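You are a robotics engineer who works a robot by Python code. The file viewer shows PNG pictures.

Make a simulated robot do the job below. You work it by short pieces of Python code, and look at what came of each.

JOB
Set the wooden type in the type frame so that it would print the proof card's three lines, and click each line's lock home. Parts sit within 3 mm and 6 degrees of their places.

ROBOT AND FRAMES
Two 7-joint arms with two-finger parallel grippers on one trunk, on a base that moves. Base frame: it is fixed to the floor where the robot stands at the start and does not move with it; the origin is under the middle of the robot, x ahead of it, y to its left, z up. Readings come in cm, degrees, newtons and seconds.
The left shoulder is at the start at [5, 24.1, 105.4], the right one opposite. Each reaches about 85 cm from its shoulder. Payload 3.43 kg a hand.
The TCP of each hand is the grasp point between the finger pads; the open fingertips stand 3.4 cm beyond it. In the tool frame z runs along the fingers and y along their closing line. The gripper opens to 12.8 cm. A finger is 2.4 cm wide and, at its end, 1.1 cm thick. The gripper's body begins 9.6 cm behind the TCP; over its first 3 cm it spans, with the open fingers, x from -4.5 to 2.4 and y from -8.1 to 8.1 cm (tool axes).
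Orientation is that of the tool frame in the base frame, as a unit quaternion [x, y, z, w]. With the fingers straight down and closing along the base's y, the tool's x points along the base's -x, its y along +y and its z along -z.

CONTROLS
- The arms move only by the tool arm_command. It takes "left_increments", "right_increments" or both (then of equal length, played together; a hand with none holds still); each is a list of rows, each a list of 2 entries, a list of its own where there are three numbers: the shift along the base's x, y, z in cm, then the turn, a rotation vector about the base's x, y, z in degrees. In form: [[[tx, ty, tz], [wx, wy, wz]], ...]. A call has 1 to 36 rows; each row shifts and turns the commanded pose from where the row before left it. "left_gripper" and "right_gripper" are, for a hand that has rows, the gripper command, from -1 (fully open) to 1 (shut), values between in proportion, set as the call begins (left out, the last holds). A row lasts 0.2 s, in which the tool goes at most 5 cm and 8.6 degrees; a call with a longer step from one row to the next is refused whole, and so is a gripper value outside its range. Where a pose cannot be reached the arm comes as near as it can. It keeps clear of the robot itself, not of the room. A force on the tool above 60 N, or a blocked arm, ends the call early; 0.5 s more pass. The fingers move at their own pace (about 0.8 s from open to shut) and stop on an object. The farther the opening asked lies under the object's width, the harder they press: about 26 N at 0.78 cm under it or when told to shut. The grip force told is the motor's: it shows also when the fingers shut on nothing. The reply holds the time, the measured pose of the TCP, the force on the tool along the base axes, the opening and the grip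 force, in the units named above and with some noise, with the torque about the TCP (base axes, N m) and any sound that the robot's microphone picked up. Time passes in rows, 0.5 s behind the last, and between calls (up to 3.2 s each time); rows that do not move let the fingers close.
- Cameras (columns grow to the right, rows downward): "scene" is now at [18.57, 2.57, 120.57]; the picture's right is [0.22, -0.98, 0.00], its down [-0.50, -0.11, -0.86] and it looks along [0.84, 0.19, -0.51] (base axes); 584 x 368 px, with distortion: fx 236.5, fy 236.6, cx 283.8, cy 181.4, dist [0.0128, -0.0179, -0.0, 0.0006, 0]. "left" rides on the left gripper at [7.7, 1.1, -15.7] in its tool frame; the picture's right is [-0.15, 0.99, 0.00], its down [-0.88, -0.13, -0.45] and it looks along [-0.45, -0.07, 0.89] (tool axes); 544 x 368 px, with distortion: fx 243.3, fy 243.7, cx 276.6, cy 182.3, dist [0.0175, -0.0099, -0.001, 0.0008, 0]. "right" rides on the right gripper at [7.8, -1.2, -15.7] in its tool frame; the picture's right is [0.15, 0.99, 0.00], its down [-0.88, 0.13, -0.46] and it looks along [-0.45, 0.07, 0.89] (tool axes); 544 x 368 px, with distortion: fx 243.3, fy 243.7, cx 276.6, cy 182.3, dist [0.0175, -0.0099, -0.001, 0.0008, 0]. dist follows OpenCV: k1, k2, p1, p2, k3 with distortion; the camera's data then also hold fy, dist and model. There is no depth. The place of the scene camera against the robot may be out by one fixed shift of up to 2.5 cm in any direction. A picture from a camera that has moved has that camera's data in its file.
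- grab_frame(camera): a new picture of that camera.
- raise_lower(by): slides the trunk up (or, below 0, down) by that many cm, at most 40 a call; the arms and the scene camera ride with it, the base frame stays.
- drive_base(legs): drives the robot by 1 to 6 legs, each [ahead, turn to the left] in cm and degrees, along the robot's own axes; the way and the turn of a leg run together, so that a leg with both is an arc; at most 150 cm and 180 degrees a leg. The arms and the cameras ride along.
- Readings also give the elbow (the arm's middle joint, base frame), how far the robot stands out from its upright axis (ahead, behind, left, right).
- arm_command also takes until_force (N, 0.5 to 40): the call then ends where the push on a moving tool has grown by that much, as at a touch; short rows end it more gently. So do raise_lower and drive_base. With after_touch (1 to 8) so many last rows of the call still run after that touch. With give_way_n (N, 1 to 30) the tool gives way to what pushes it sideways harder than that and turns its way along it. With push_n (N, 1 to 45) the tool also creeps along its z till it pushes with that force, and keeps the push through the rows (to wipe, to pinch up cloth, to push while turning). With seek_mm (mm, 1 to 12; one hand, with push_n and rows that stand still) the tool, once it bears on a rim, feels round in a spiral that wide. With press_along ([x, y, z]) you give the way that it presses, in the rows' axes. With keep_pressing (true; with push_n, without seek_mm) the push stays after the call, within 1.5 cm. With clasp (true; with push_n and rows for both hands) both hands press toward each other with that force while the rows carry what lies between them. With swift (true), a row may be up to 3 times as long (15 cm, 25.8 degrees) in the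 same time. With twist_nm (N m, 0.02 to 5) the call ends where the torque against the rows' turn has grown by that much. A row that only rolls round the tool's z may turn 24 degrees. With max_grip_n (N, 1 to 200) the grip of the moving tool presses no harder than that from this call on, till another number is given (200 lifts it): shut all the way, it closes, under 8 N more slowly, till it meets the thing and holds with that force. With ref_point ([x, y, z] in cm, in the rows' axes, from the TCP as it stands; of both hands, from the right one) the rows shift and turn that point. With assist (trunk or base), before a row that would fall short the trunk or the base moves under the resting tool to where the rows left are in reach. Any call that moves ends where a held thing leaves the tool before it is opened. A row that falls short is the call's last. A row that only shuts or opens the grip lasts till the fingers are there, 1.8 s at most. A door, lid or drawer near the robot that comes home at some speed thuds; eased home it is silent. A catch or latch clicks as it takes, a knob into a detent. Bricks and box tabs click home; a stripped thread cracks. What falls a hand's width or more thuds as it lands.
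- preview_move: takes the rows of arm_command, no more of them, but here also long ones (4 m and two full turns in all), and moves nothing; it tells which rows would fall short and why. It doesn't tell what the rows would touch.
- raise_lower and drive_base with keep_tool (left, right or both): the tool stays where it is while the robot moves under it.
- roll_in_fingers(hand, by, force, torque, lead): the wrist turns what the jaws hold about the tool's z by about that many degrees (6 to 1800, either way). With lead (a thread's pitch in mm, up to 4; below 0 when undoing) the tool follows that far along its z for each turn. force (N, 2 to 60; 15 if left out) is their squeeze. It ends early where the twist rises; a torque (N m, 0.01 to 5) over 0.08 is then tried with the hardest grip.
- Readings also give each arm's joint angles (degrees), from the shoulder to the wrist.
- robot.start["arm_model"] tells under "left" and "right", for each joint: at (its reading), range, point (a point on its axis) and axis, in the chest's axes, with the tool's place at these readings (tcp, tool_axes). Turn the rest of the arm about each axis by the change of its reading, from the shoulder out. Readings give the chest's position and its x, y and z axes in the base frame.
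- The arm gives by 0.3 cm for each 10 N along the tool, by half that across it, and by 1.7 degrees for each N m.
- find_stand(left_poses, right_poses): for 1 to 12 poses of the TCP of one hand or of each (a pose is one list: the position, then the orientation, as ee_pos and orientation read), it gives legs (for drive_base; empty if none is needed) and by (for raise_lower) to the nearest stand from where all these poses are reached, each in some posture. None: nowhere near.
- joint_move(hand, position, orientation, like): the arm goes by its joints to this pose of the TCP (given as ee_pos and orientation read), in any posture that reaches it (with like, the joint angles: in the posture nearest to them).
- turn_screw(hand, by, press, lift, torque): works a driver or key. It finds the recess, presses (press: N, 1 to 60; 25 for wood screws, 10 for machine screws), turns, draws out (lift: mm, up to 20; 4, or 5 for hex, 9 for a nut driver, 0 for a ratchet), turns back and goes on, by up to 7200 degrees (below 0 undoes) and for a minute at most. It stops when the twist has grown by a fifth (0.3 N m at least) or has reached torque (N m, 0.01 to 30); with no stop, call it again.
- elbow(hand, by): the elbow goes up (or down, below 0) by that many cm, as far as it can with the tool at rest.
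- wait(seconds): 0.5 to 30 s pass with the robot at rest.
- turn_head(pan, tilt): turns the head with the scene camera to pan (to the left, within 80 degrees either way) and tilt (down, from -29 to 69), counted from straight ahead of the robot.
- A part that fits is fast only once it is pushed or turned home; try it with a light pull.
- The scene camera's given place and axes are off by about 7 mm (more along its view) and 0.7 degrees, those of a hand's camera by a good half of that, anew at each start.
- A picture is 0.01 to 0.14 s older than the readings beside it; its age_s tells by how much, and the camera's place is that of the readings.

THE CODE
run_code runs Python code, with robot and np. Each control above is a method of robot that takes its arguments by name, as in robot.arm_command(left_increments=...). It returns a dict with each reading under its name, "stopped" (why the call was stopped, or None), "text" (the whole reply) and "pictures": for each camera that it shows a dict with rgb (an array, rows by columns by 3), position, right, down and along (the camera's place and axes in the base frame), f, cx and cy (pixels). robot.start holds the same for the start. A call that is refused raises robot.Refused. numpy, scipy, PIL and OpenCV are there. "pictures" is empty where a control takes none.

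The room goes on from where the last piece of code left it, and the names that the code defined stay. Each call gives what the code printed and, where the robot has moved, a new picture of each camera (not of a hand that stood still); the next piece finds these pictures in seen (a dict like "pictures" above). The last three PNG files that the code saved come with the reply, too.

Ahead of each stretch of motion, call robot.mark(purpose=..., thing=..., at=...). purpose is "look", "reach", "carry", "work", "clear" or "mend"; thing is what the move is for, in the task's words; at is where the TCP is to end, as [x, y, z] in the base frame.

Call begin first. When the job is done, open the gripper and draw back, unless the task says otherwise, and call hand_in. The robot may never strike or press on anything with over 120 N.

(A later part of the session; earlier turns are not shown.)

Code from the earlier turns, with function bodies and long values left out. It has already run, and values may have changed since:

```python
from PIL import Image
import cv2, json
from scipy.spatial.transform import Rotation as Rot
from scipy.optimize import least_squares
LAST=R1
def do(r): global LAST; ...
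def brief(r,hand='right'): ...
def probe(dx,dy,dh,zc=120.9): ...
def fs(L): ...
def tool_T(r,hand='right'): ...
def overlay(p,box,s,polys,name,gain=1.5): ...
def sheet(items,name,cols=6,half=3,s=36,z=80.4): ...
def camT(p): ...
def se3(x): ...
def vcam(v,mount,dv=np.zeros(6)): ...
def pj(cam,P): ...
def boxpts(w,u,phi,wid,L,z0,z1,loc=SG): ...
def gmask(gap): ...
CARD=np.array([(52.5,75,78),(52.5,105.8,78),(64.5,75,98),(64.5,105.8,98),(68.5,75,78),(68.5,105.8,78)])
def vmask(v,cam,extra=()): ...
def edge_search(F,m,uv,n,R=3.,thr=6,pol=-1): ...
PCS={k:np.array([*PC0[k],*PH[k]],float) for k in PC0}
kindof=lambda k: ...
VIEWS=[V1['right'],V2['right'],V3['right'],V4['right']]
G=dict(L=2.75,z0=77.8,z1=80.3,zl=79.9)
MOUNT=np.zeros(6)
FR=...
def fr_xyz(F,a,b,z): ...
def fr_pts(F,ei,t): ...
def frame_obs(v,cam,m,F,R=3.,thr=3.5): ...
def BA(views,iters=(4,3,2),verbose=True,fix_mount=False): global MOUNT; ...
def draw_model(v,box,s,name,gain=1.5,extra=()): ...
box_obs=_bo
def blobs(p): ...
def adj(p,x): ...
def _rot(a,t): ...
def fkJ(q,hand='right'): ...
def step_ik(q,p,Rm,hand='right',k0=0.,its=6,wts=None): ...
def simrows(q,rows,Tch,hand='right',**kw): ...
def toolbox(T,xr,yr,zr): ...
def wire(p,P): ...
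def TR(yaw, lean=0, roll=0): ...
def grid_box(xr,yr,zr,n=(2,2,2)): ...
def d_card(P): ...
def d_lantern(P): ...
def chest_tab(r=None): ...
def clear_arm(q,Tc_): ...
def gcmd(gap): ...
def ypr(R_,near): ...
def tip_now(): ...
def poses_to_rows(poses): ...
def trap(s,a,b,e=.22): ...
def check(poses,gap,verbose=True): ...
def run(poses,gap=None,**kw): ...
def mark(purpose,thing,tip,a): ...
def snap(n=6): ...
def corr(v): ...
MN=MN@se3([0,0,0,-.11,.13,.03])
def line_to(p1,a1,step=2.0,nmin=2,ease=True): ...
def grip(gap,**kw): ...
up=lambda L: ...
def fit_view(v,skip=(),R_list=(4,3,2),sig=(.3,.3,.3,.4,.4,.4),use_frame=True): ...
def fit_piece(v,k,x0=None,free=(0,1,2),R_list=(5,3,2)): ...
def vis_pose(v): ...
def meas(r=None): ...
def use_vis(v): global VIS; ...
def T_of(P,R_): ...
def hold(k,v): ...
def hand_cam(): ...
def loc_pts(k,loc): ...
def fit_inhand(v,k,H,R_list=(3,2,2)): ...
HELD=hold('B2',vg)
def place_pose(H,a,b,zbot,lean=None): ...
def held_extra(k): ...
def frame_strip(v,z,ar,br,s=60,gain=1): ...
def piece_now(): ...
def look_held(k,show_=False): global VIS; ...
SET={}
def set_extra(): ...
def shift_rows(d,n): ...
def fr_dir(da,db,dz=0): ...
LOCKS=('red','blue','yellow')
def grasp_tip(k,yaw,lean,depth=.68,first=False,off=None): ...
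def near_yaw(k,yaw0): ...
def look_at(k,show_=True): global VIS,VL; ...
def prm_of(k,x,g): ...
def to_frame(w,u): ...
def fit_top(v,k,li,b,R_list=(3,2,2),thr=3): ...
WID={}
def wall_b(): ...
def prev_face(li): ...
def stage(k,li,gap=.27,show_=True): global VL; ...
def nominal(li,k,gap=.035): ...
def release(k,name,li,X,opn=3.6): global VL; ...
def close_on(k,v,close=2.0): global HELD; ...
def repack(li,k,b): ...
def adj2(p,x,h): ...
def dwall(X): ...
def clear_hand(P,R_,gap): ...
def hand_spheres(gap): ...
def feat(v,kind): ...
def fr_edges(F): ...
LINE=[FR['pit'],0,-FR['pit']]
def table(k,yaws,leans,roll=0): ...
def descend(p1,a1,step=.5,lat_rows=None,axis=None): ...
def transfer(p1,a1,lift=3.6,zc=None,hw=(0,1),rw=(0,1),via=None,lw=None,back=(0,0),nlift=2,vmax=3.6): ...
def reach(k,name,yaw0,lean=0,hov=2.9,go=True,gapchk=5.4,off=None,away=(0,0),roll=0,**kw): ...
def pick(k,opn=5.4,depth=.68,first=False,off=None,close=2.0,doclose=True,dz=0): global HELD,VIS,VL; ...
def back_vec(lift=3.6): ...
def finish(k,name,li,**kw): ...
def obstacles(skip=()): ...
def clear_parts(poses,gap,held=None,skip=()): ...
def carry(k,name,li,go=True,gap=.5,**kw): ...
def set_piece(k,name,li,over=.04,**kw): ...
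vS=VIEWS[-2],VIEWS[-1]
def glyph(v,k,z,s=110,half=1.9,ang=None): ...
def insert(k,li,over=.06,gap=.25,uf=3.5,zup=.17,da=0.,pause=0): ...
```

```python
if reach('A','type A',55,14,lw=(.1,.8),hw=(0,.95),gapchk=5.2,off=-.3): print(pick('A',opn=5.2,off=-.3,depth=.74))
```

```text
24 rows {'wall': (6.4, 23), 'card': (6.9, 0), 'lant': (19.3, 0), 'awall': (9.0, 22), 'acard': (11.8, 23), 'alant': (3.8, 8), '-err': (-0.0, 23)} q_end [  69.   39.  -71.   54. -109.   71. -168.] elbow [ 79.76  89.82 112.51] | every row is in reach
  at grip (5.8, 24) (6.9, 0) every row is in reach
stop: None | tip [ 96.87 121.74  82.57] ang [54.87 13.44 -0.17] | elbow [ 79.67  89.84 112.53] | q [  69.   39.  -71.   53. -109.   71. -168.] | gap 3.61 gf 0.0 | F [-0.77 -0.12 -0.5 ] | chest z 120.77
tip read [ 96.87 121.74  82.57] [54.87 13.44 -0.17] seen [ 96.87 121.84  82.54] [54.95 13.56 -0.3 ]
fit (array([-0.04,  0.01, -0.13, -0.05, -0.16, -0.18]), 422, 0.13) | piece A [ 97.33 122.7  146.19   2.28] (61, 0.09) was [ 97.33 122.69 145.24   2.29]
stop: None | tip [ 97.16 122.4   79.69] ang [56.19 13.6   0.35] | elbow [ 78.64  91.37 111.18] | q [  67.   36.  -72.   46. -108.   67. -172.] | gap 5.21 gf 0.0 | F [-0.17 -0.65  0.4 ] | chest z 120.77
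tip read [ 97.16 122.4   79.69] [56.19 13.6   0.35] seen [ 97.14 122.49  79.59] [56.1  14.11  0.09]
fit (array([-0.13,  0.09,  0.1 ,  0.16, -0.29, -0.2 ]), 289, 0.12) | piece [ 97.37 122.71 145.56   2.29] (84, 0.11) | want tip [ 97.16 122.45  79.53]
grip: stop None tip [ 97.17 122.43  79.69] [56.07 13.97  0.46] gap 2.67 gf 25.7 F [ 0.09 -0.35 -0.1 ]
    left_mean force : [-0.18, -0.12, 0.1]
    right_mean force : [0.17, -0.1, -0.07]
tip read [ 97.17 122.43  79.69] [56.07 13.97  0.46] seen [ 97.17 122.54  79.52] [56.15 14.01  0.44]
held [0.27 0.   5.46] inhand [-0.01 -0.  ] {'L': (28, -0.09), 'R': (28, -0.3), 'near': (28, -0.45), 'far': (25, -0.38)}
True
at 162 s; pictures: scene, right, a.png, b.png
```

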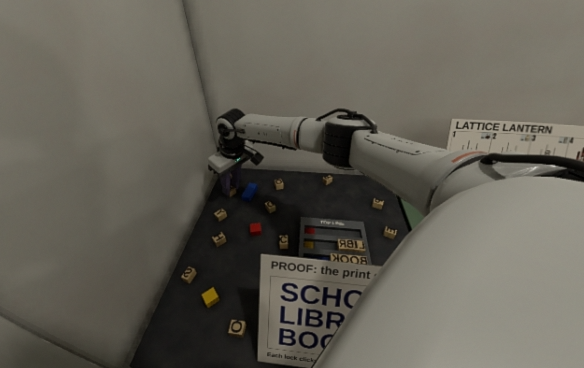

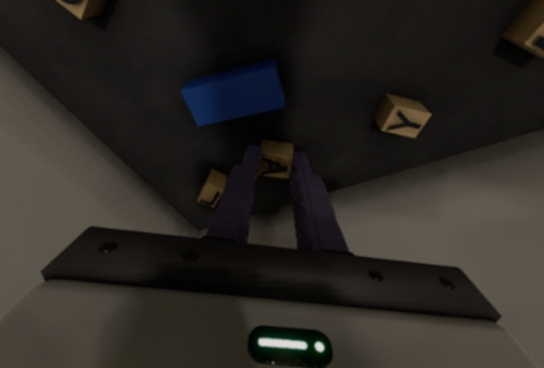

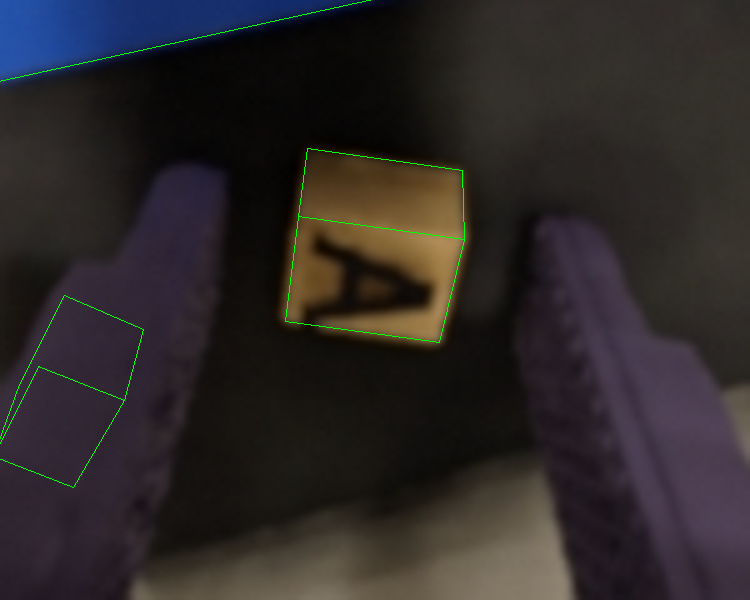

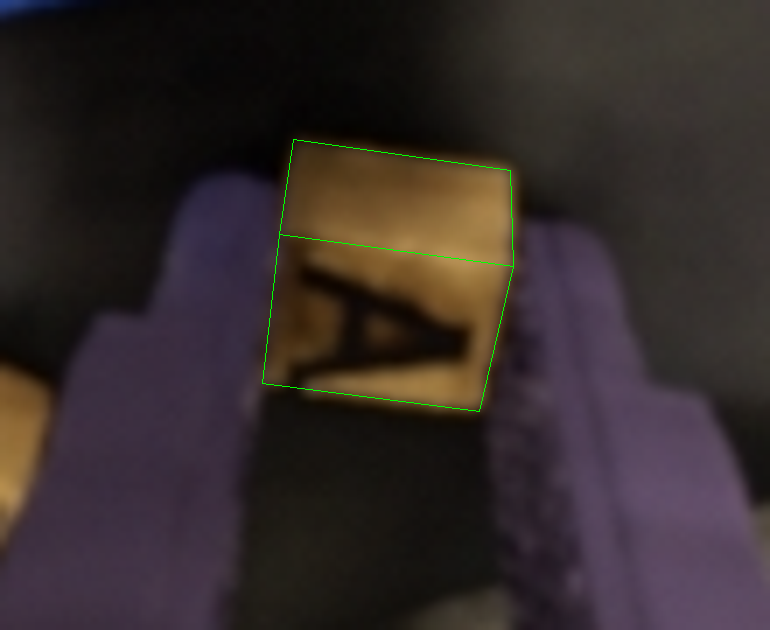

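```python
def nominal(li,k,gap=.02):
    L=[kk for kk,(l,b) in SET.items() if l==li and kk not in LOCKS and kk!=k]
    return wall_b()+.04+sum(PCS[kk][3]+gap for kk in L)+PCS[k][3]/2
def finish(k,name,li,**kw):
    X=insert(k,li,**kw)
    if LAST['stopped'] and abs(X[2]-FR['zt'])<.2 and abs(X[0]-LINE[li])>.02:
        print('on the rim, off by',round(X[0]-LINE[li],2)); kw.update(da=-.03*np.sign(X[0]-LINE[li]),pause=1); X=insert(k,li,**kw)
    if X[2]<FR['zf']+.33 and abs(X[1]-nominal(li,k))<.22:
        repack(li,k,X[1]); release(k,name,li,X); return True
    print('!! not released'); look_held(k,True); return False
set_piece('A','type A',1,over=.1,back=back_vec(),rw=(.03,.9))
```

```text
25 rows {'wall': (6.1, 0), 'card': (6.6, 15), 'lant': (25.6, 20), 'awall': (8.8, 0), 'acard': (11.0, 0), 'alant': (2.9, 24), '-err': (-0.0, 24)} q_end [  48.   80.  -69.  120. -105.   90.    5.] elbow [ 78.91  68.31 116.58] | every row is in reach
  parts (0.5, 'R1', 24)
stop: None | tip [78.48 90.56 82.57] ang [-90.57  13.96  -0.06] | elbow [ 78.79  68.41 116.46] | q [  46.   80.  -67.  120. -105.   90.    5.] | gap 2.67 gf 26.3 | F [ 0.58 -0.25 -0.5 ] | chest z 120.77
fit (array([ 0.03,  0.34,  0.01, -0.15,  0.16, -0.05]), 286, 0.2) inhand [ 0.   -0.01] {'L': (28, 0.05), 'R': (28, -0.19), 'near': (28, -0.53), 'far': (24, -0.63)} 
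  piece a,b,zbot [-0.14  0.64 80.6 ] rot [-0.25  0.27  0.15]
stop: None | tip [78.56 90.49 81.65] ang [-90.58  14.     0.05] | elbow [ 79.06  68.06 116.46] | q [  45.   80.  -68.  119. -106.   89.    5.] | gap 2.67 gf 25.4 | F [0.52 0.74 0.  ] | chest z 120.77
fit (array([ 0.11,  0.19,  0.07, -0.08,  0.25, -0.08]), 261, 0.21) inhand [ 0.02 -0.01] {'L': (28, 0.06), 'R': (28, -0.25), 'near': (28, -0.35), 'far': (23, -0.34)} 
  piece a,b,zbot [ 0.14  0.51 79.46] rot [-0.14  0.24  0.13]
rows 11 slide from row 8 b 0.51 -> -0.01
stop: None | tip [78.45 90.03 80.51] ang [-91.27  13.43   0.59] | elbow [ 78.63  68.04 116.43] | q [  44.   81.  -69.  120. -108.   86.    6.] | gap 2.67 gf 25.6 | F [ 2.86  0.67 -0.4 ] | chest z 120.77
fit (array([ 0.02,  0.3 , -0.07, -0.05, -0.11, -0.07]), 224, 0.19) inhand [-0.22 -0.01] {'L': (28, 0.01), 'R': (28, -0.2), 'near': (21, -2.21), 'far': (15, -0.79)} 
  piece a,b,zbot [-0.03  0.1  78.35] rot [ 0.5  -0.64 -0.3 ]
  nominal 0.09
grip: stop None tip [78.39 89.94 80.54] [-91.26  13.54   0.55] gap 3.6 gf 0.1 F [-0.08  0.21 -0.2 ]
    left_mean force : [-0.13, 0.1, -0.07]
    right_mean force : [1.02, -0.41, -0.02]
tip read [78.39 89.94 80.54] [-91.26  13.54   0.55] seen [78.28 89.84 80.42] [-91.03  13.58   0.46]
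at 172 s; pictures: scene, right, a.png
```

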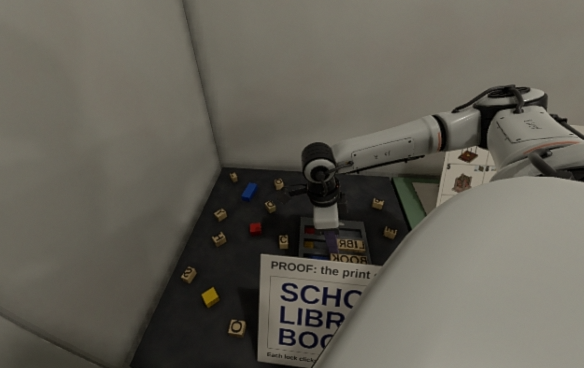

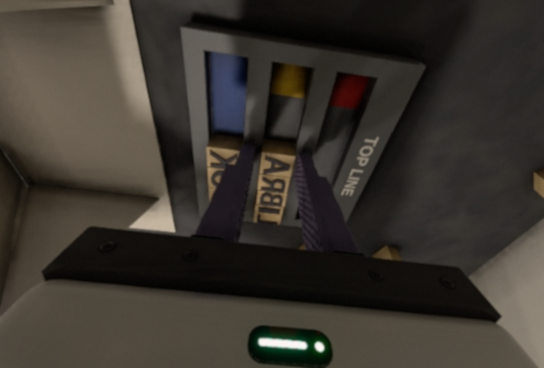

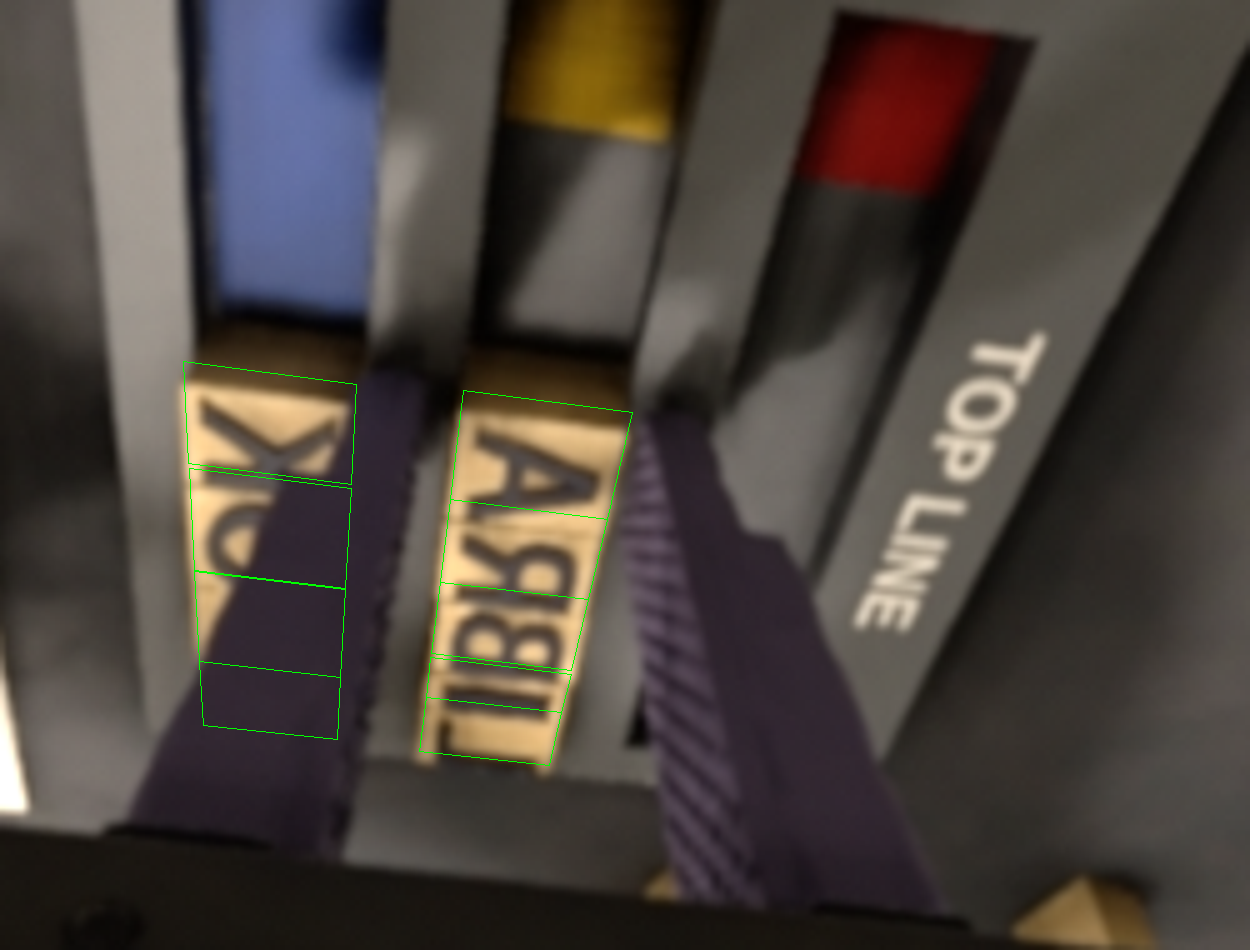

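```python
dlt=0.52
MOUNT=MOUNT.copy(); MOUNT[:3]+=-dlt*(MN[:3,:3].T@np.array([0,0,1.]))
for k in ('z0','z1','zl'): G[k]+=dlt
for k in ('zt','zf'): FR[k]+=dlt
ZO=-0.08
keep={k:PCS[k][3] for k in SET}
print('leaned views before',[np.round(vv['dv'][:3],2) for vv in VIEWS if abs(ypr(vv['pose'][1],0)[1])>5] if False else '')
FORCE_TABLE=True; sd=BA(VIEWS,(4,2.5,2),fix_mount=True); FORCE_TABLE=False
LINE=[FR['pit'],0,-FR['pit']]
for k in PCS: print(k,PCS[k],end='; ')
print(); print(keep, WID)
def fit_view(v,skip=(),R_list=(6,4,2.5,2),sig=(.25,.25,.2,.3,.3,.4),use_frame=True,_f=fit_view): return _f(v,skip,(6,4,2.5,2),sig,use_frame)
v=snap(); v['extra']=set_extra(); print(fit_view(v)); use_vis(v)
def show_set(v,box=(170,70,420,260),s=5,name='a.png',gain=1.7):
    cam=vcam(v,MOUNT,v['dv']); polys=[]
    for kk,(l,b) in SET.items():
        c_=fr_xyz(FR,LINE[l],b,0); P=boxpts(*prm_of(kk,[c_[0],c_[1],FR['th'],PCS[kk][3]],G)); polys.append(pj(cam,P)[[1,3,7,5]])
    for i in range(len(fr_edges(FR))):
        P=fr_pts(FR,np.full(5,i),np.linspace(0,1,5))
        if ((P-cam[1])@cam[0])[:,2].min()>3: uv=pj(cam,P); polys.append(np.r_[uv,uv[::-1]])
    overlay(v,box,s,polys,name,gain)
show_set(v,(160,10,440,250),4.5)
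```

```text
leaned views before 
n 11837 mad 0.12540224183316934 mount [ 0.07  0.01 -0.58 -0.41  0.31  0.09] +- [0. 0. 0. 0. 0. 0.]
{'L': '2.77+-0.01', 'z0': '78.07+-0.04', 'z1': '80.13+-0.03', 'zl': '79.96+-0.03', 'bias': '0.39+-0.02'}
{'w': '78.47+-0.02', 'u': '89.92+-0.02', 'th': '-0.79+-0.05', 'GL': '15.72+-0.02', 'GW': '2.99+-0.01', 'pit': '4.50+-0.01', 'af': '8.77+-0.01', 'an': '-7.36+-0.01', 'bl': '8.96+-0.01', 'br': '-8.96+-0.01', 'zt': '79.85+-0.03', 'zf': '78.78+-0.04', 'p0': '5.03+-0.01', 'p1': '5.28+-0.01', 'p2': '1.18+-0.01'}
  dv [ 0.06  0.   -0.    0.01 -0.01 -0.02]
  dv [ 0.01 -0.06 -0.07  0.    0.05  0.01]
  dv [ 0.08 -0.1  -0.03 -0.02 -0.04 -0.01]
  dv [-0.11  0.09 -0.07  0.03  0.04  0.04]
  dv [-0.03 -0.09 -0.03 -0.02 -0.1   0.6 ]
  dv [-0.06  0.04 -0.07 -0.09  0.14 -0.03]
  dv [ 0.    0.02  0.03  0.07  0.07 -0.03]
  dv [-0.   -0.04  0.14 -0.03  0.   -0.02]
  dv [ 0.02 -0.08 -0.05 -0.04 -0.09  0.01]
  dv [ 0.01 -0.1   0.08 -0.07 -0.16  0.06]
  dv [-0.05 -0.08 -0.03  0.09  0.06 -0.05]
  dv [-0.04  0.02  0.11  0.06  0.01 -0.14]
  dv [-0.06 -0.04  0.14  0.02  0.01  0.06]
  dv [ 0.02  0.06 -0.09  0.04 -0.03 -0.05]
  dv [-0.02 -0.02 -0.04 -0.13 -0.06  0.02]
  dv [ 0.07  0.02 -0.11  0.05 -0.18 -0.01]
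  dv [ 0.03 -0.05  0.09  0.06  0.05 -0.02]
  dv [ 0.02  0.03  0.01  0.21 -0.01 -0.05]
  dv [-0.03 -0.02  0.08 -0.   -0.1   0.  ]
  dv [ 0.09  0.04  0.02  0.07 -0.07 -0.11]
  dv [ 0.04  0.19  0.01 -0.07  0.08 -0.13]
  dv [ 0.04  0.07  0.01 -0.04  0.14 -0.01]
  dv [ 0.01 -0.01 -0.08 -0.01 -0.1  -0.09]
  dv [-0.02  0.12  0.15  0.06 -0.1  -0.01]
S [ 67.69 125.1  164.13   1.73]; C [ 78.88 103.15 186.1    2.09]; H [ 78.24 120.78 -45.91   2.25]; O1 [ 57.52 110.87  85.5    2.25]; O2 [94.36 83.2  74.18  2.4 ]; O3 [102.36  80.41  -4.9    2.37]; O4 [101.94 106.84  20.71   2.37]; L1 [ 106.1    74.37 -132.33    1.62]; L2 [104.36 123.29 214.97   1.63]; I [106.55  97.05 -31.71   1.11]; B1 [79.46 73.23 87.66  1.89]; B2 [ 93.27 102.24  58.1    1.88]; R1 [ 74.26 113.8  -53.78   1.93]; R2 [105.69  90.06 131.75   1.94]; A [ 97.27 122.58 145.44   2.3 ]; Y [ 86.78 122.96 -38.69   1.98]; K [ 91.9   89.84 132.62   2.04]; D [ 91.33 108.4   37.1    2.18]; P [95.37 74.95 70.22  1.8 ]; E [84.4  73.91 68.27  1.69]; red [ 82.44 111.45  13.12   2.81]; yellow [ 62.96 118.21  41.33   2.7 ]; blue [ 97.4  116.18  78.25   6.68]; 
{'B2': np.float64(1.9), 'O2': np.float64(2.3985786737177777), 'O3': np.float64(2.377353133699207), 'K': np.float64(2.039586819673797), 'L1': np.float64(1.68), 'I': np.float64(1.15), 'B1': np.float64(1.9), 'R1': np.float64(1.95), 'A': np.float64(2.2853297624071076)} {'O2': [np.float64(2.4000725286283364)], 'O3': [np.float64(2.385520173503783)], 'K': [np.float64(2.098944188561494)], 'L1': [np.float64(1.6958003146520508)], 'I': [np.float64(1.1254355608816704)], 'B1': [np.float64(1.9157323576740475)], 'R1': [np.float64(1.938951142524095)], 'A': [np.float64(2.2917577681839774)]}
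(array([-0.06,  0.14, -0.14, -0.11, -0.11,  0.04]), 221, 0.2)
tip read [78.39 89.94 80.54] [-91.26  13.54   0.55] seen [78.28 90.   80.44] [-91.2   13.58   0.68]
at 172 s; pictures: a.png
```

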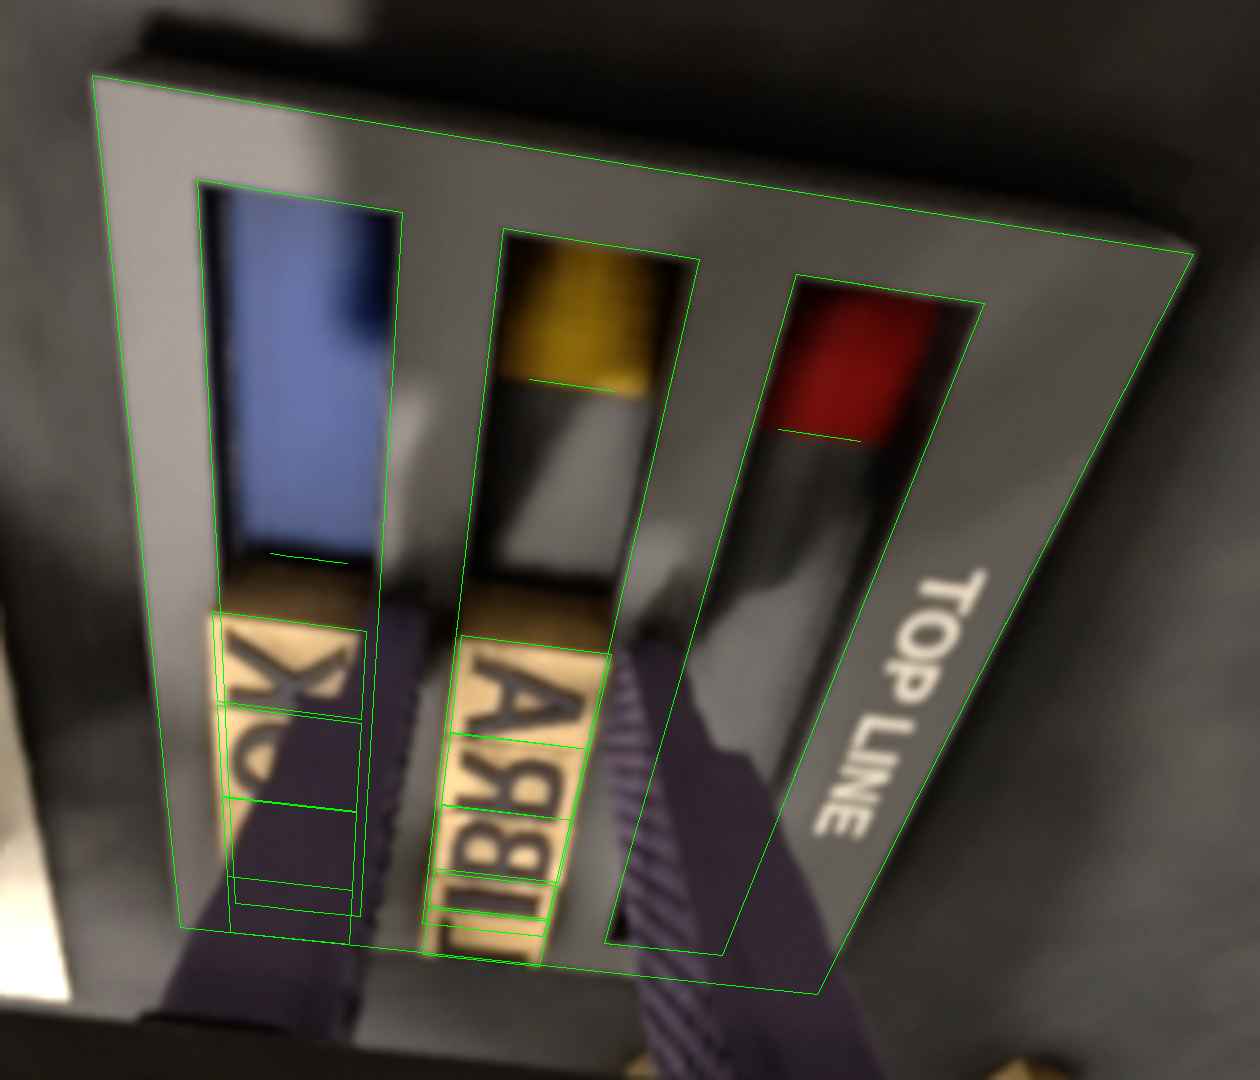

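```python
ZO=-0.15
for k,wd in dict(B2=1.9,B1=1.9,O2=2.4,O3=2.4,O4=2.4,O1=2.4,K=2.07,L1=1.67,L2=1.67,I=1.13,R1=1.94,R2=1.94,A=2.29).items(): PCS[k][3]=wd
_dc=d_card
def d_card(P): return _dc(P-np.array([0,0,.55]))
CARD=CARD+np.array([0,0,.5])
def clear_parts(poses,gap,held=None,skip=()):
    best=(99,None,None); pts=np.vstack([grid_box((-1.2,1.2),(sg*gap/2,sg*(gap/2+1.0)),(3.4,3.4),(3,2,1)) for sg in (1,-1)])
    if held: pts=np.vstack([pts,loc_pts(held,grid_box((-.5,.5),(-.5,.5),(0,0),(4,4,1)))@HELD[:3,:3].T+HELD[:3,3]])
    for i in range(1,len(poses)):
        for f in (.5,1):
            tip=poses[i-1][0]*(1-f)+poses[i][0]*f; R_=TR(*(poses[i-1][1]*(1-f)+poses[i][1]*f)).as_matrix(); X=(pts-[0,0,3.4])@R_.T+tip
            for k,w,u,phi,wid,top in obstacles(skip+((held,) if held else ())):
                c_,s_=np.cos(np.radians(phi)),np.sin(np.radians(phi)); dw,du=X[:,0]-w,X[:,1]-u
                d=np.linalg.norm(np.maximum(0,np.c_[np.abs(dw*c_+du*s_)-1.4,np.abs(-dw*s_+du*c_)-wid/2,X[:,2]-top]),axis=1).min()
                if d<best[0]: best=(round(float(d),2),k,i)
    return best
for yaw0,lam in ((42,8),(42,14),(42,20),(-318,8)):
    print(yaw0,lam); reach('R2','type R',yaw0,lam,go=False,lw=(.1,.8),hw=(0,1),gapchk=5.0,hov=3.1)
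```

```text
42 8
22 rows {'wall': (2.2, 21), 'card': (6.9, 0), 'lant': (14.9, 21), 'awall': (6.7, 18), 'acard': (11.8, 0), 'alant': (2.8, 0), '-err': (-2.2, 21)} q_end [  95.   81. -118.   76.  -90.   59. -167.] elbow [ 79.61  69.13 120.38] | right hand would fall short: row 20, 22 (row 20: joint 7 at its end (1 is at the shoulder); short by 0.8 cm and 3.0 degrees; another posture of the arm reaches the last pose; with assist the robot looks for a place from which the rows are in reach)
42 14
22 rows {'wall': (3.4, 21), 'card': (6.9, 0), 'lant': (13.4, 21), 'awall': (7.4, 21), 'acard': (11.8, 0), 'alant': (2.8, 0), '-err': (-0.8, 21)} q_end [  73.   86.  -94.   79.  -91.   55. -172.] elbow [ 78.37  66.62 119.39] | right hand would fall short: row 20 (row 20: joint 7 at its end (1 is at the shoulder); short by 0.3 cm and 1.0 degrees; another posture of the arm reaches the last pose; with assist the robot looks for a place from which the rows are in reach)
42 20
22 rows {'wall': (4.3, 21), 'card': (6.9, 0), 'lant': (12.0, 21), 'awall': (9.6, 21), 'acard': (11.8, 0), 'alant': (2.8, 0), '-err': (-0.8, 21)} q_end [  31.   91.  -55.   85.  -93.   46. -169.] elbow [ 77.15  64.5  120.27] | every row is in reach
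  at grip (3.4, 22) (6.9, 0) right hand would fall short: row 23 (row 23: joint 7 at its end (1 is at the shoulder); short by 1.1 cm and 1.0 degrees; another posture of the arm reaches the last pose; with assist the robot looks for a place from which the rows are in reach)
-318 8
36 rows {'wall': (2.2, 35), 'card': (6.9, 0), 'lant': (12.0, 25), 'awall': (2.6, 34), 'acard': (11.8, 0), 'alant': (2.8, 0), '-err': (-1.6, 32)} q_end [ 103.   75. -134.   62.  -67.   58.  171.] elbow [ 80.63  71.9  121.56] | every row is in reach
at 172 s; pictures: scene
```

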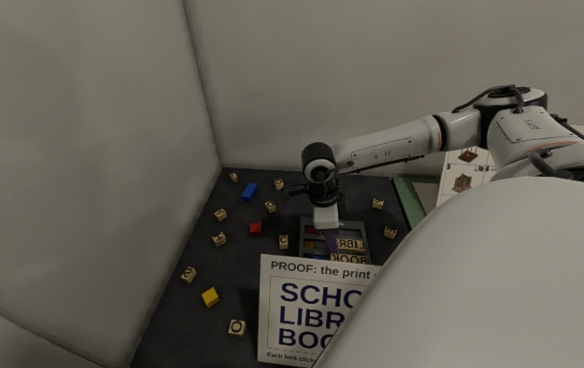

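```python
def ik_sw(tip,a,ez,q0,Tc_=None):
    Tc_=chest_tab() if Tc_ is None else Tc_; R_=TR(*a).as_matrix(); Pc=Tc_[:3,:3].T@(np.array(tip)-3.4*R_[:,2]-Tc_[:3,3]); Rm=Tc_[:3,:3].T@R_
    def f(q):
        p_,R0,P,J=fkJ(q); return np.r_[p_-Pc,Rot.from_matrix(R0@Rm.T).as_rotvec()*30,.3*(P[3][2]+Tc_[2,3]-ez),1e-4*(q-q0)]
    s=least_squares(f,np.array(q0,float),max_nfev=80); return s.x,np.linalg.norm(s.fun[:7])
for lam in (5,8,12,16,20,24):
    out=[]
    for ez in (106,110,114,118,122,126):
        q,e=ik_sw(grasp_tip('R2',41.75,lam),(41.75,lam,0),ez,[70,80,-90,70,-90,55,-175]); out.append(f'{ez}:{q[6]:.0f}'+('' if e<.1 else '?'))
    print(lam,out)
```

```text
5 ['106:-190', '110:-185', '114:-183', '118:-184', '122:-188', '126:-209']
8 ['106:-188', '110:-184', '114:-182', '118:-182', '122:-186', '126:-200']
12 ['106:-186', '110:-182', '114:-180', '118:-180', '122:-183', '126:-195']
16 ['106:-185', '110:-181', '114:-178', '118:-178', '122:-180', '126:-191']
20 ['106:-184', '110:-180', '114:-177', '118:-176', '122:-178', '126:-189']
24 ['106:-183', '110:-179', '114:-176', '118:-174', '122:-176', '126:-187']
at 172 s; pictures: none, as the robot has not moved
```

```python
def preview_full(poses,extra):
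    sub=poses[1::2] if len(poses)%2==0 else poses[::2]
    return robot.preview_move(right_increments=poses_to_rows(sub+extra))['text']
for lam in (5,7):
    yaw=near_yaw('R2',-318); tip=grasp_tip('R2',yaw,lam); zt_=TR(yaw,lam).as_matrix()[:,2]; hv=tip+zt_*3.0/zt_[2]+[-.4,0,0]
    poses=transfer(hv,[yaw,lam],zc=85,hw=(.15,.98),rw=(0,1),lw=(.1,.8)); rows=np.array(poses_to_rows(poses)); print(np.linalg.norm(rows[:,1],axis=1).max())
    check(poses,3.6); print(preview_full(poses,[((hv+tip)/2,np.array([yaw,lam,0])),(tip,np.array([yaw,lam,0]))]),clear_hand(tip-3.4*zt_,TR(yaw,lam),5))
```

```text
8.350882864434357
33 rows {'wall': (1.8, 29), 'card': (7.5, 0), 'lant': (13.1, 25), 'awall': (3.4, 31), 'acard': (6.8, 32), 'alant': (0.9, 30), '-err': (-0.0, 32)} q_end [  24.   58.   -2.   64. -127.   93.  172.] elbow [ 77.3   72.99 106.42] | every row is in reach
every row is in reach {'wall': 1.3418329102148334, 'card': 32.06903408250534, 'lant': 15.847328757868064}
8.343440674245134
33 rows {'wall': (2.2, 30), 'card': (7.5, 0), 'lant': (12.4, 25), 'awall': (4.2, 31), 'acard': (5.9, 32), 'alant': (1.2, 30), '-err': (-0.0, 32)} q_end [  20.   57.    4.   68. -129.   93.  172.] elbow [ 76.59  72.36 105.54] | every row is in reach
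every row is in reach {'wall': 1.6768984162920901, 'card': 31.5567001155487, 'lant': 15.39723692855065}
at 172 s; pictures: scene
```

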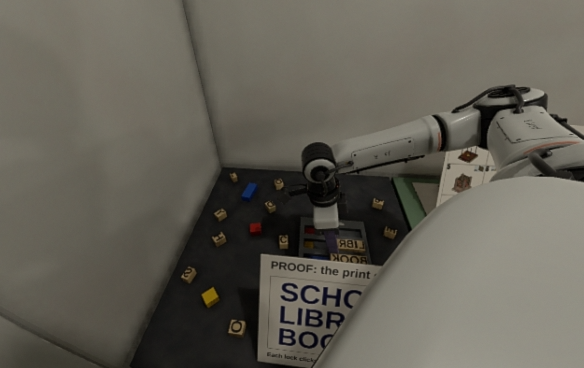

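```python
def chest_at(th,zc=120.8,fw=0):
    T=np.eye(4); T[:3,:3]=Rot.from_euler('z',th,degrees=True).as_matrix(); T[:3,3]=[28.55+fw*np.cos(np.radians(th)),91.3+fw*np.sin(np.radians(th)),zc]; return T
def planar(tip,a,Tc_,ez=None):
    """posture with the elbow near shoulder height"""
    R_=TR(*a).as_matrix(); wr_=np.array(tip)-27*R_[:,2]; sh=Tc_[:3,:3]@np.array([5,-24.1,0])+Tc_[:3,3]; d=np.linalg.norm(wr_-sh)
    if d>60.5: return None,d
    th=np.degrees(np.arctan2(Tc_[1,0],Tc_[0,0])); br=np.degrees(np.arctan2(*(wr_-sh)[[1,0]])); an=np.degrees(np.arccos(d/61.2)); j2=th-(br-an); fb=br+an
    q,e=ik_sw(tip,a,Tc_[2,3]-.01 if ez is None else ez,[90,j2,-110,2*an,-100,60,((fb-a[0])%360)-180],Tc_); return q,d
jobs=[('R2',0,8,0),('Y',0,-14,0),('S',0,4,0),('C',0,0,0),('C',0,15,0),('C',0,-15,0),('H',0,-4,0),('H',180,0,0),('O4',0,0,0),('O1',0,10,0),('O1',180,-10,0),('L2',0,0,4),('L2',0,0,-4),('blue',0,0,0),('red',0,0,0),('yellow',0,0,0)]
for k,fl,lam,ro in jobs:
    yaw=PCS[k][2]-90+fl; out=[]
    for th in (54.3,65,75,85):
        q,d=planar(grasp_tip(k,yaw,lam),(yaw,lam,ro),chest_at(th)); out.append(f'd{d:.0f} '+('-' if q is None else f'j2 {q[1]:.0f} j3 {q[2]:.0f} j7 {(q[6]+180)%360-180:.0f}'))
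    print(f'{k:6s}{yaw:5.0f}{lam:4d}{ro:3d}',' | '.join(out))
for nm,li,b,lam in (('top R',0,-7,0),('top L',0,4,0),('mid Y',1,4.2,-14),('mid lock',1,6.5,0),('bot lock',2,4.5,0)):
    out=[]
    for th in (54.3,65,75,85):
        q,d=planar(fr_xyz(FR,LINE[li],b,80.1),(-91,lam,0),chest_at(th)); out.append(f'd{d:.0f} j2 {q[1]:.0f} j3 {q[2]:.0f} j4 {q[3]:.0f} j7 {q[6]:.0f}')
    print(nm,' | '.join(out))
```

```text
R2       42   8  0 d54 j2 74 j3 -133 j7 176 | d52 j2 93 j3 -87 j7 176 | d52 j2 109 j3 -117 j7 172 | d52 j2 123 j3 -120 j7 165
Y      -129 -14  0 d51 j2 37 j3 -124 j7 43 | d47 j2 56 j3 -123 j7 50 | d44 j2 74 j3 -126 j7 53 | d41 j2 93 j3 -75 j7 52
S        74   4  0 d47 j2 24 j3 -120 j7 -136 | d42 j2 41 j3 -120 j7 -128 | d39 j2 57 j3 -122 j7 -123 | d35 j2 74 j3 -127 j7 -120
C        96   0  0 d38 j2 66 j3 -124 j7 -176 | d35 j2 85 j3 -141 j7 -175 | d32 j2 104 j3 -114 j7 -177 | d31 j2 123 j3 -120 j7 177
C        96  15  0 d36 j2 79 j3 -132 j7 179 | d33 j2 99 j3 -110 j7 177 | d31 j2 118 j3 -121 j7 171 | d31 j2 137 j3 -123 j7 161
C        96 -15  0 d42 j2 53 j3 -123 j7 -174 | d38 j2 71 j3 -126 j7 -171 | d35 j2 92 j3 4 j7 -171 | d33 j2 107 j3 -117 j7 -173
H      -136  -4  0 d49 j2 34 j3 -121 j7 58 | d44 j2 53 j3 -121 j7 64 | d41 j2 70 j3 -124 j7 67 | d38 j2 93 j3 17 j7 68
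H        44   0  0 d50 j2 33 j3 -122 j7 -127 | d46 j2 51 j3 -121 j7 -121 | d42 j2 69 j3 -123 j7 -117 | d39 j2 86 j3 -148 j7 -117
O4      -69   0  0 d59 j2 36 j3 -158 j7 -74 | d56 j2 63 j3 -134 j7 -61 | d54 j2 82 j3 -140 j7 -59 | d53 j2 100 j3 -111 j7 -61
O1       -5  10  0 d33 j2 21 j3 -123 j7 -17 | d30 j2 33 j3 -127 j7 -8 | d26 j2 43 j3 -132 j7 0 | d23 j2 54 j3 -139 j7 7
O1      175 -10  0 d33 j2 22 j3 -123 j7 163 | d30 j2 33 j3 -127 j7 172 | d26 j2 44 j3 -132 j7 179 | d23 j2 55 j3 -139 j7 -174
L2      125   0  4 d71 - | d68 - | d65 - | d63 -
L2      125   0 -4 d68 - | d64 - | d61 - | d59 j2 61 j3 -171 j7 90
blue    -12   0  0 d60 j2 17 j3 -181 j7 -131 | d56 j2 51 j3 -135 j7 -110 | d54 j2 71 j3 -131 j7 -105 | d52 j2 92 j3 -11 j7 -105
red     -77   0  0 d46 j2 50 j3 -122 j7 -10 | d42 j2 69 j3 -124 j7 -6 | d39 j2 86 j3 -149 j7 -6 | d37 j2 105 j3 -113 j7 -8
yellow  -49   0  0 d41 j2 28 j3 -120 j7 -2 | d37 j2 43 j3 -122 j7 5 | d33 j2 58 j3 -125 j7 10 | d30 j2 74 j3 -132 j7 13
top R d35 j2 105 j3 -113 j4 118 j7 -19 | d33 j2 125 j3 -117 j4 121 j7 -25 | d33 j2 143 j3 -118 j4 121 j7 -33 | d35 j2 159 j3 -118 j4 118 j7 -42
top L d37 j2 84 j3 -134 j4 113 j7 -4 | d34 j2 104 j3 -112 j4 119 j7 -6 | d33 j2 123 j3 -117 j4 122 j7 -11 | d33 j2 141 j3 -119 j4 122 j7 -19
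mid Y d32 j2 97 j3 -107 j4 125 j7 -3 | d30 j2 118 j3 -121 j4 129 j7 -9 | d29 j2 138 j3 -123 j4 130 j7 -19 | d30 j2 157 j3 -123 j4 129 j7 -32
mid lock d34 j2 79 j3 -129 j4 119 j7 8 | d31 j2 99 j3 -110 j4 126 j7 6 | d30 j2 119 j3 -119 j4 130 j7 1 | d29 j2 138 j3 -121 j4 131 j7 -7
bot lock d30 j2 82 j3 -136 j4 129 j7 16 | d27 j2 103 j3 -116 j4 135 j7 14 | d25 j2 124 j3 -124 j4 138 j7 7 | d25 j2 145 j3 -126 j4 139 j7 -4
at 172 s; pictures: none, as the robot has not moved
```

```python
PCS['S'][3]=1.76
if reach('S','type S',74,5,lw=(.1,.8),hw=(0,.95),rw=(0,.9),gapchk=5.2,via=(77,108)): print(pick('S',opn=5.2))
```

```text
27 rows {'wall': (3.3, 25), 'card': (3.5, 13), 'lant': (24.8, 1), 'awall': (3.2, 25), 'acard': (8.0, 26), 'alant': (2.8, 0), '-err': (-0.0, 26)} q_end [  67.   30.  -79.   92. -113.   86. -140.] elbow [ 77.25  94.1  110.07] | every row is in reach
  at grip (3.1, 27) (3.5, 13) every row is in reach
stop: None | tip [ 67.6  124.33  82.23] ang [73.95  4.96 -0.41] | elbow [ 77.39  94.46 110.58] | q [  68.   30.  -80.   92. -113.   85. -139.] | gap 3.6 gf 0.1 | F [0.54 0.46 0.3 ] | chest z 120.78
tip read [ 67.6  124.33  82.23] [73.95  4.96 -0.41] seen [ 67.58 124.4   82.43] [74.33  5.17 -0.28]
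fit (array([-0.04, -0.01,  0.19,  0.13,  0.03,  0.41]), 289, 0.2) | piece S [ 67.58 125.05 164.82   1.77] (53, 0.1) was [ 67.69 125.1  164.13   1.76]
stop: None | tip [ 67.47 124.67  79.41] ang [74.54  4.81 -0.05] | elbow [ 77.03  93.9  109.28] | q [  65.   29.  -82.   89. -114.   82. -141.] | gap 5.19 gf 0.0 | F [ 0.07 -0.07  0.  ] | chest z 120.78
tip read [ 67.47 124.67  79.41] [74.54  4.81 -0.05] seen [ 67.45 124.66  79.32] [75.05  2.7  -0.45]
fit (array([ 0.2 ,  0.64,  0.28, -2.23,  0.01,  0.46]), 261, 0.36) | piece [ 67.6  124.96 164.92   1.79] (75, 0.1) | want tip [ 67.49 124.62  79.4 ]
grip: stop None tip [ 67.51 124.59  79.25] [74.54  4.81 -0.05] gap 2.69 gf 25.1 F [ 0.64 -0.03 -0.3 ]
    left_mean force : [-0.18, 0.01, 0.16]
    right_mean force : [0.1, -0.18, 0.26]
tip read [ 67.51 124.59  79.25] [74.54  4.81 -0.05] seen [ 67.37 124.61  79.22] [75.06  2.46 -0.65]
held [-0.41  0.    4.57] inhand [ 0.07 -0.01] {'L': (14, 0.22), 'R': (21, -0.33), 'near': (27, -0.71), 'far': (29, -0.7)}
True
at 181 s; pictures: scene, right, a.png, b.png
```

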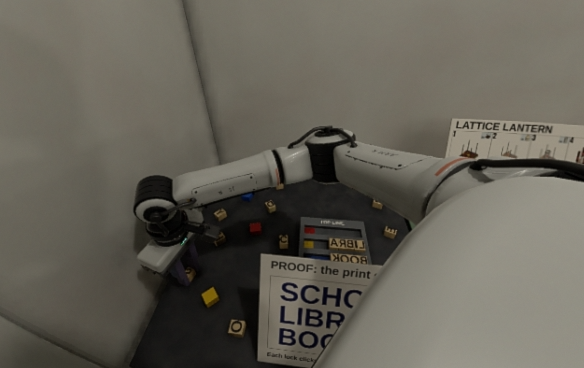

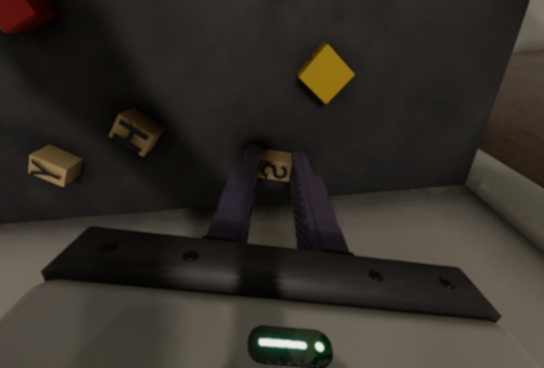

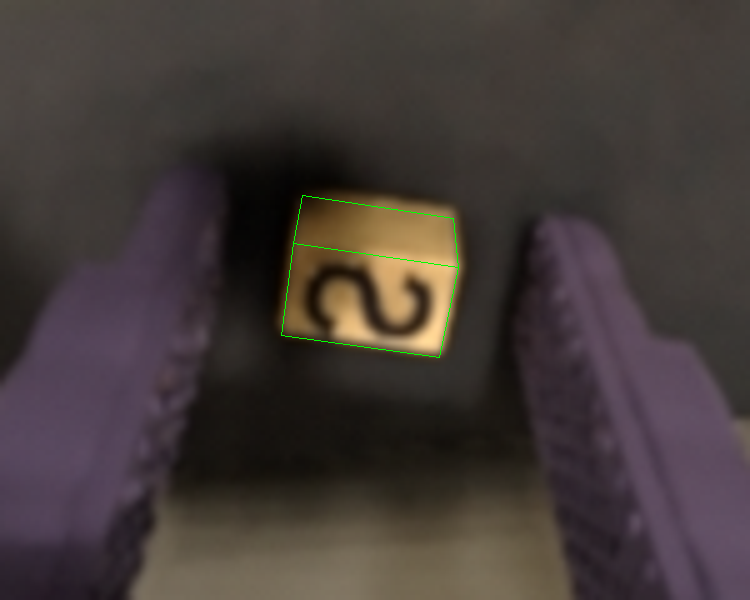

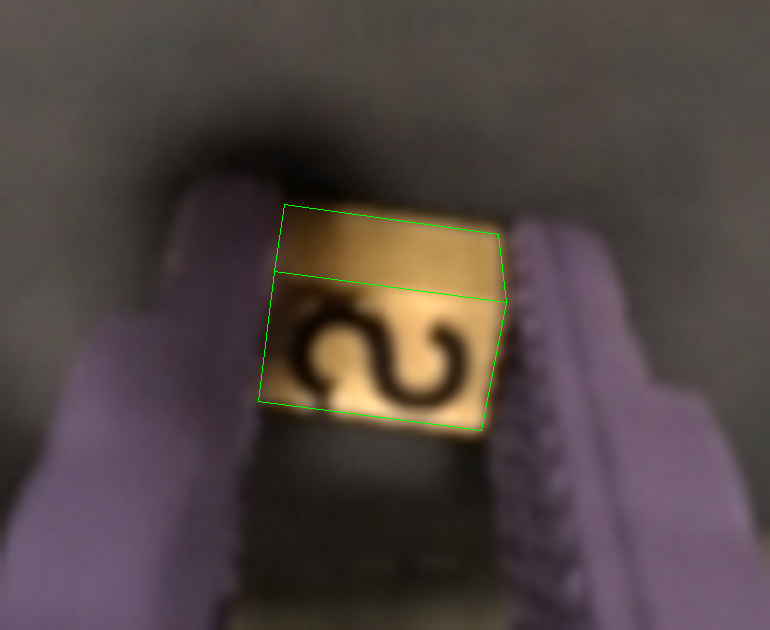

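```python
def fit_view(v,skip=(),R_list=None,sig=(.14,.14,.11,.17,.17,.25),use_frame=True):
    v['dv']=np.zeros(6); sig=np.array(sig)
    for R_ in (5,3.5,2.5,2):
        cam=vcam(v,MOUNT,v['dv']); m=vmask(v,cam,v['extra']); ob=[]
        for k in PCS:
            if k in v['gone'] or k in skip or k in NOLM: continue
            o=box_obs(v,cam,m,prm_of(k,PCS[k],G),kindof(k),R_)
            if o is not None: ob.append((boxpts(*prm_of(k,PCS[k],G),loc=o[0]),o[1],o[2]))
        o=frame_obs(v,cam,m,FR,R_,2.8) if use_frame else None
        if o is not None: ob.append((fr_pts(FR,o[0],o[1]),o[2],o[3]))
        if not ob: return None
        P,N,Q=[np.concatenate([o[i] for o in ob]) for i in range(3)]
        f=lambda x:(((pj(vcam(v,MOUNT,x),P)-Q)*N).sum(1)+G['bias']); x=v['dv'].copy()
        for it in range(5):
            r0=f(x); J=np.array([(f(x+1e-4*np.eye(6)[j])-r0)/1e-4 for j in range(6)]).T; wt=1/(1+(r0/(.2*R_))**2)/1.0**2
            x=x-np.linalg.solve(J.T@(J*wt[:,None])+np.diag(1/sig**2),J.T@(wt*r0)+x/sig**2)
        v['dv']=x
    return v['dv'],len(P),round(float(np.median(np.abs(f(x)))),2)
NOLM={'yellow'}
vpre=VIEWS[-1]; print(fit_view(vpre,skip=('S',))); x,e=fit_piece(vpre,'S',free=(0,1,2),R_list=(3,2,2)); print(x,e)
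vg=snap(); vg['extra']=held_extra('S'); print(fit_view(vg)); use_vis(vg); PCS['S']=x
HELD=hold('S',vg); d,side,polys=fit_inhand(vg,'S',HELD); print(HELD[:3,3],d,side)
for x0 in ([62.96,118.21,41.3,2.7],[62.96,118.21,131.3,2.6]): print('yellow',fit_piece(vg,'yellow',x0,free=(0,1,2,3)))
Image.fromarray(np.hstack([glyph(vg,'yellow',G['zl'],half=2.6,s=100),glyph(vS[0],'yellow',G['zl'],half=2.6,s=100),glyph(vS[0],'red',G['zl'],half=2.6,s=100)])).save('a.png')
```

```text
(array([ 0.11, -0.01,  0.01, -0.01, -0.04,  0.08]), 148, 0.12)
[ 67.6  125.1  164.32   1.76] (73, 0.16)
(array([ 0.02, -0.03, -0.  , -0.02, -0.01,  0.06]), 150, 0.09)
tip read [ 67.51 124.59  79.25] [74.54  4.81 -0.05] seen [ 67.38 124.71  79.32] [74.59  4.93  0.06]
[-0.33  0.    4.68] [-0.02 -0.  ] {'L': (16, 0.03), 'R': (22, -0.35), 'near': (27, -0.54), 'far': (28, -0.6)}
yellow (array([ 62.89, 118.37,  41.59,   2.46]), (109, 0.1))
yellow (array([ 62.98, 118.24, 131.74,   2.65]), (87, 0.04))
at 181 s; pictures: a.png
```

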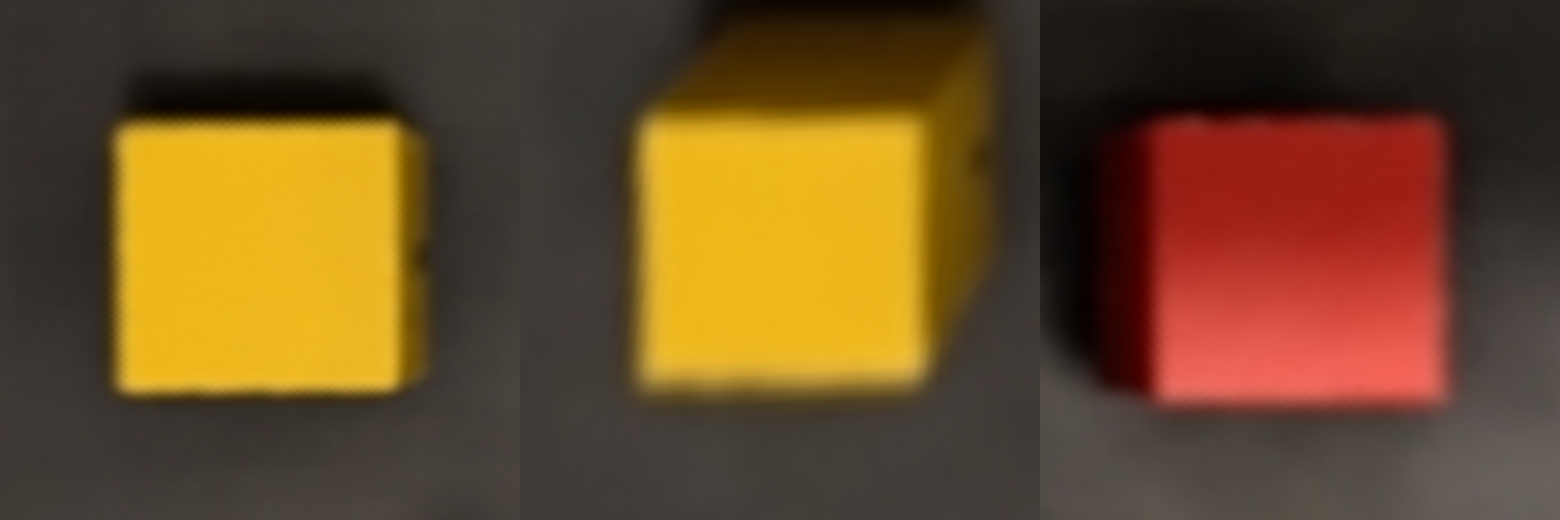

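```python
PCS['yellow']=np.array([62.98,118.24,131.7,2.63]); NOLM=set()
set_piece('S','type S',0,over=.08,back=(0,-.6),via=(78,106),rw=(.05,.92),hw=(0,.88))
```

```text
28 rows {'wall': (3.2, 0), 'card': (4.6, 10), 'lant': (16.9, 23), 'awall': (3.2, 0), 'acard': (7.1, 0), 'alant': (3.7, 15), '-err': (-0.0, 27)} q_end [ 48. 101. -78. 119. -99.  66. -13.] elbow [ 74.43  61.09 123.8 ] | every row is in reach
  parts (1.28, 'B1', 27)
stop: None | tip [83.19 83.77 82.33] ang [-90.96   4.93  -0.23] | elbow [ 74.52  61.19 124.09] | q [ 46. 101. -75. 119. -98.  66. -13.] | gap 2.69 gf 25.3 | F [ 0.08 -0.21  0.4 ] | chest z 120.78
fit (array([-0.06,  0.16,  0.13,  0.02,  0.05,  0.11]), 174, 0.16) inhand [-0.02 -0.01] {'L': (22, 0.06), 'R': (22, -0.26), 'near': (27, -0.57), 'far': (28, -0.54)} 
  piece a,b,zbot [ 4.65 -6.58 81.16] rot [ 0.03  0.15 -0.08]
stop: None | tip [82.98 83.68 81.45] ang [-90.96   4.82  -0.19] | elbow [ 74.69  61.65 123.69] | q [  45.  100.  -76.  118. -100.   65.  -13.] | gap 2.69 gf 26.1 | F [-0.02  0.28  0.1 ] | chest z 120.78
fit (array([ 0.02,  0.03, -0.04, -0.03, -0.  ,  0.14]), 163, 0.15) inhand [-0.01 -0.02] {'L': (22, 0.31), 'R': (22, -0.26), 'near': (27, -0.56), 'far': (28, -0.51)} 
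  piece a,b,zbot [ 4.51 -6.56 80.11] rot [ 0.03  0.1  -0.03]
rows 10 slide from row 8 b -6.6 -> -6.99
stop: None | tip [82.93 83.36 80.26] ang [-90.87   4.72   0.21] | elbow [ 74.76  61.68 123.59] | q [  44.  100.  -77.  118. -102.   62.  -12.] | gap 2.69 gf 25.2 | F [ 0.62  1.45 -0.6 ] | chest z 120.78
fit (array([ 0.06,  0.08,  0.02, -0.01, -0.05,  0.08]), 126, 0.15) inhand [-0.02 -0.02] {'L': (20, 0.33), 'R': (21, -0.26), 'near': (15, -0.08), 'far': (28, -0.42)} 
  piece a,b,zbot [ 4.52 -6.91 78.92] rot [ 0.18 -0.36 -0.03]
  nominal -6.91
grip: stop None tip [82.97 83.19 80.06] [-90.87   5.02   0.34] gap 3.61 gf 0.0 F [ 0.   0.  -0.1]
    left_mean force : [-0.27, -0.1, 0.21]
    right_mean force : [0.87, 0.35, 0.09]
tip read [82.97 83.19 80.06] [-90.87   5.02   0.34] seen [82.87 83.21 80.08] [-90.78   5.22   0.39]
at 192 s; pictures: scene, right, a.png
```

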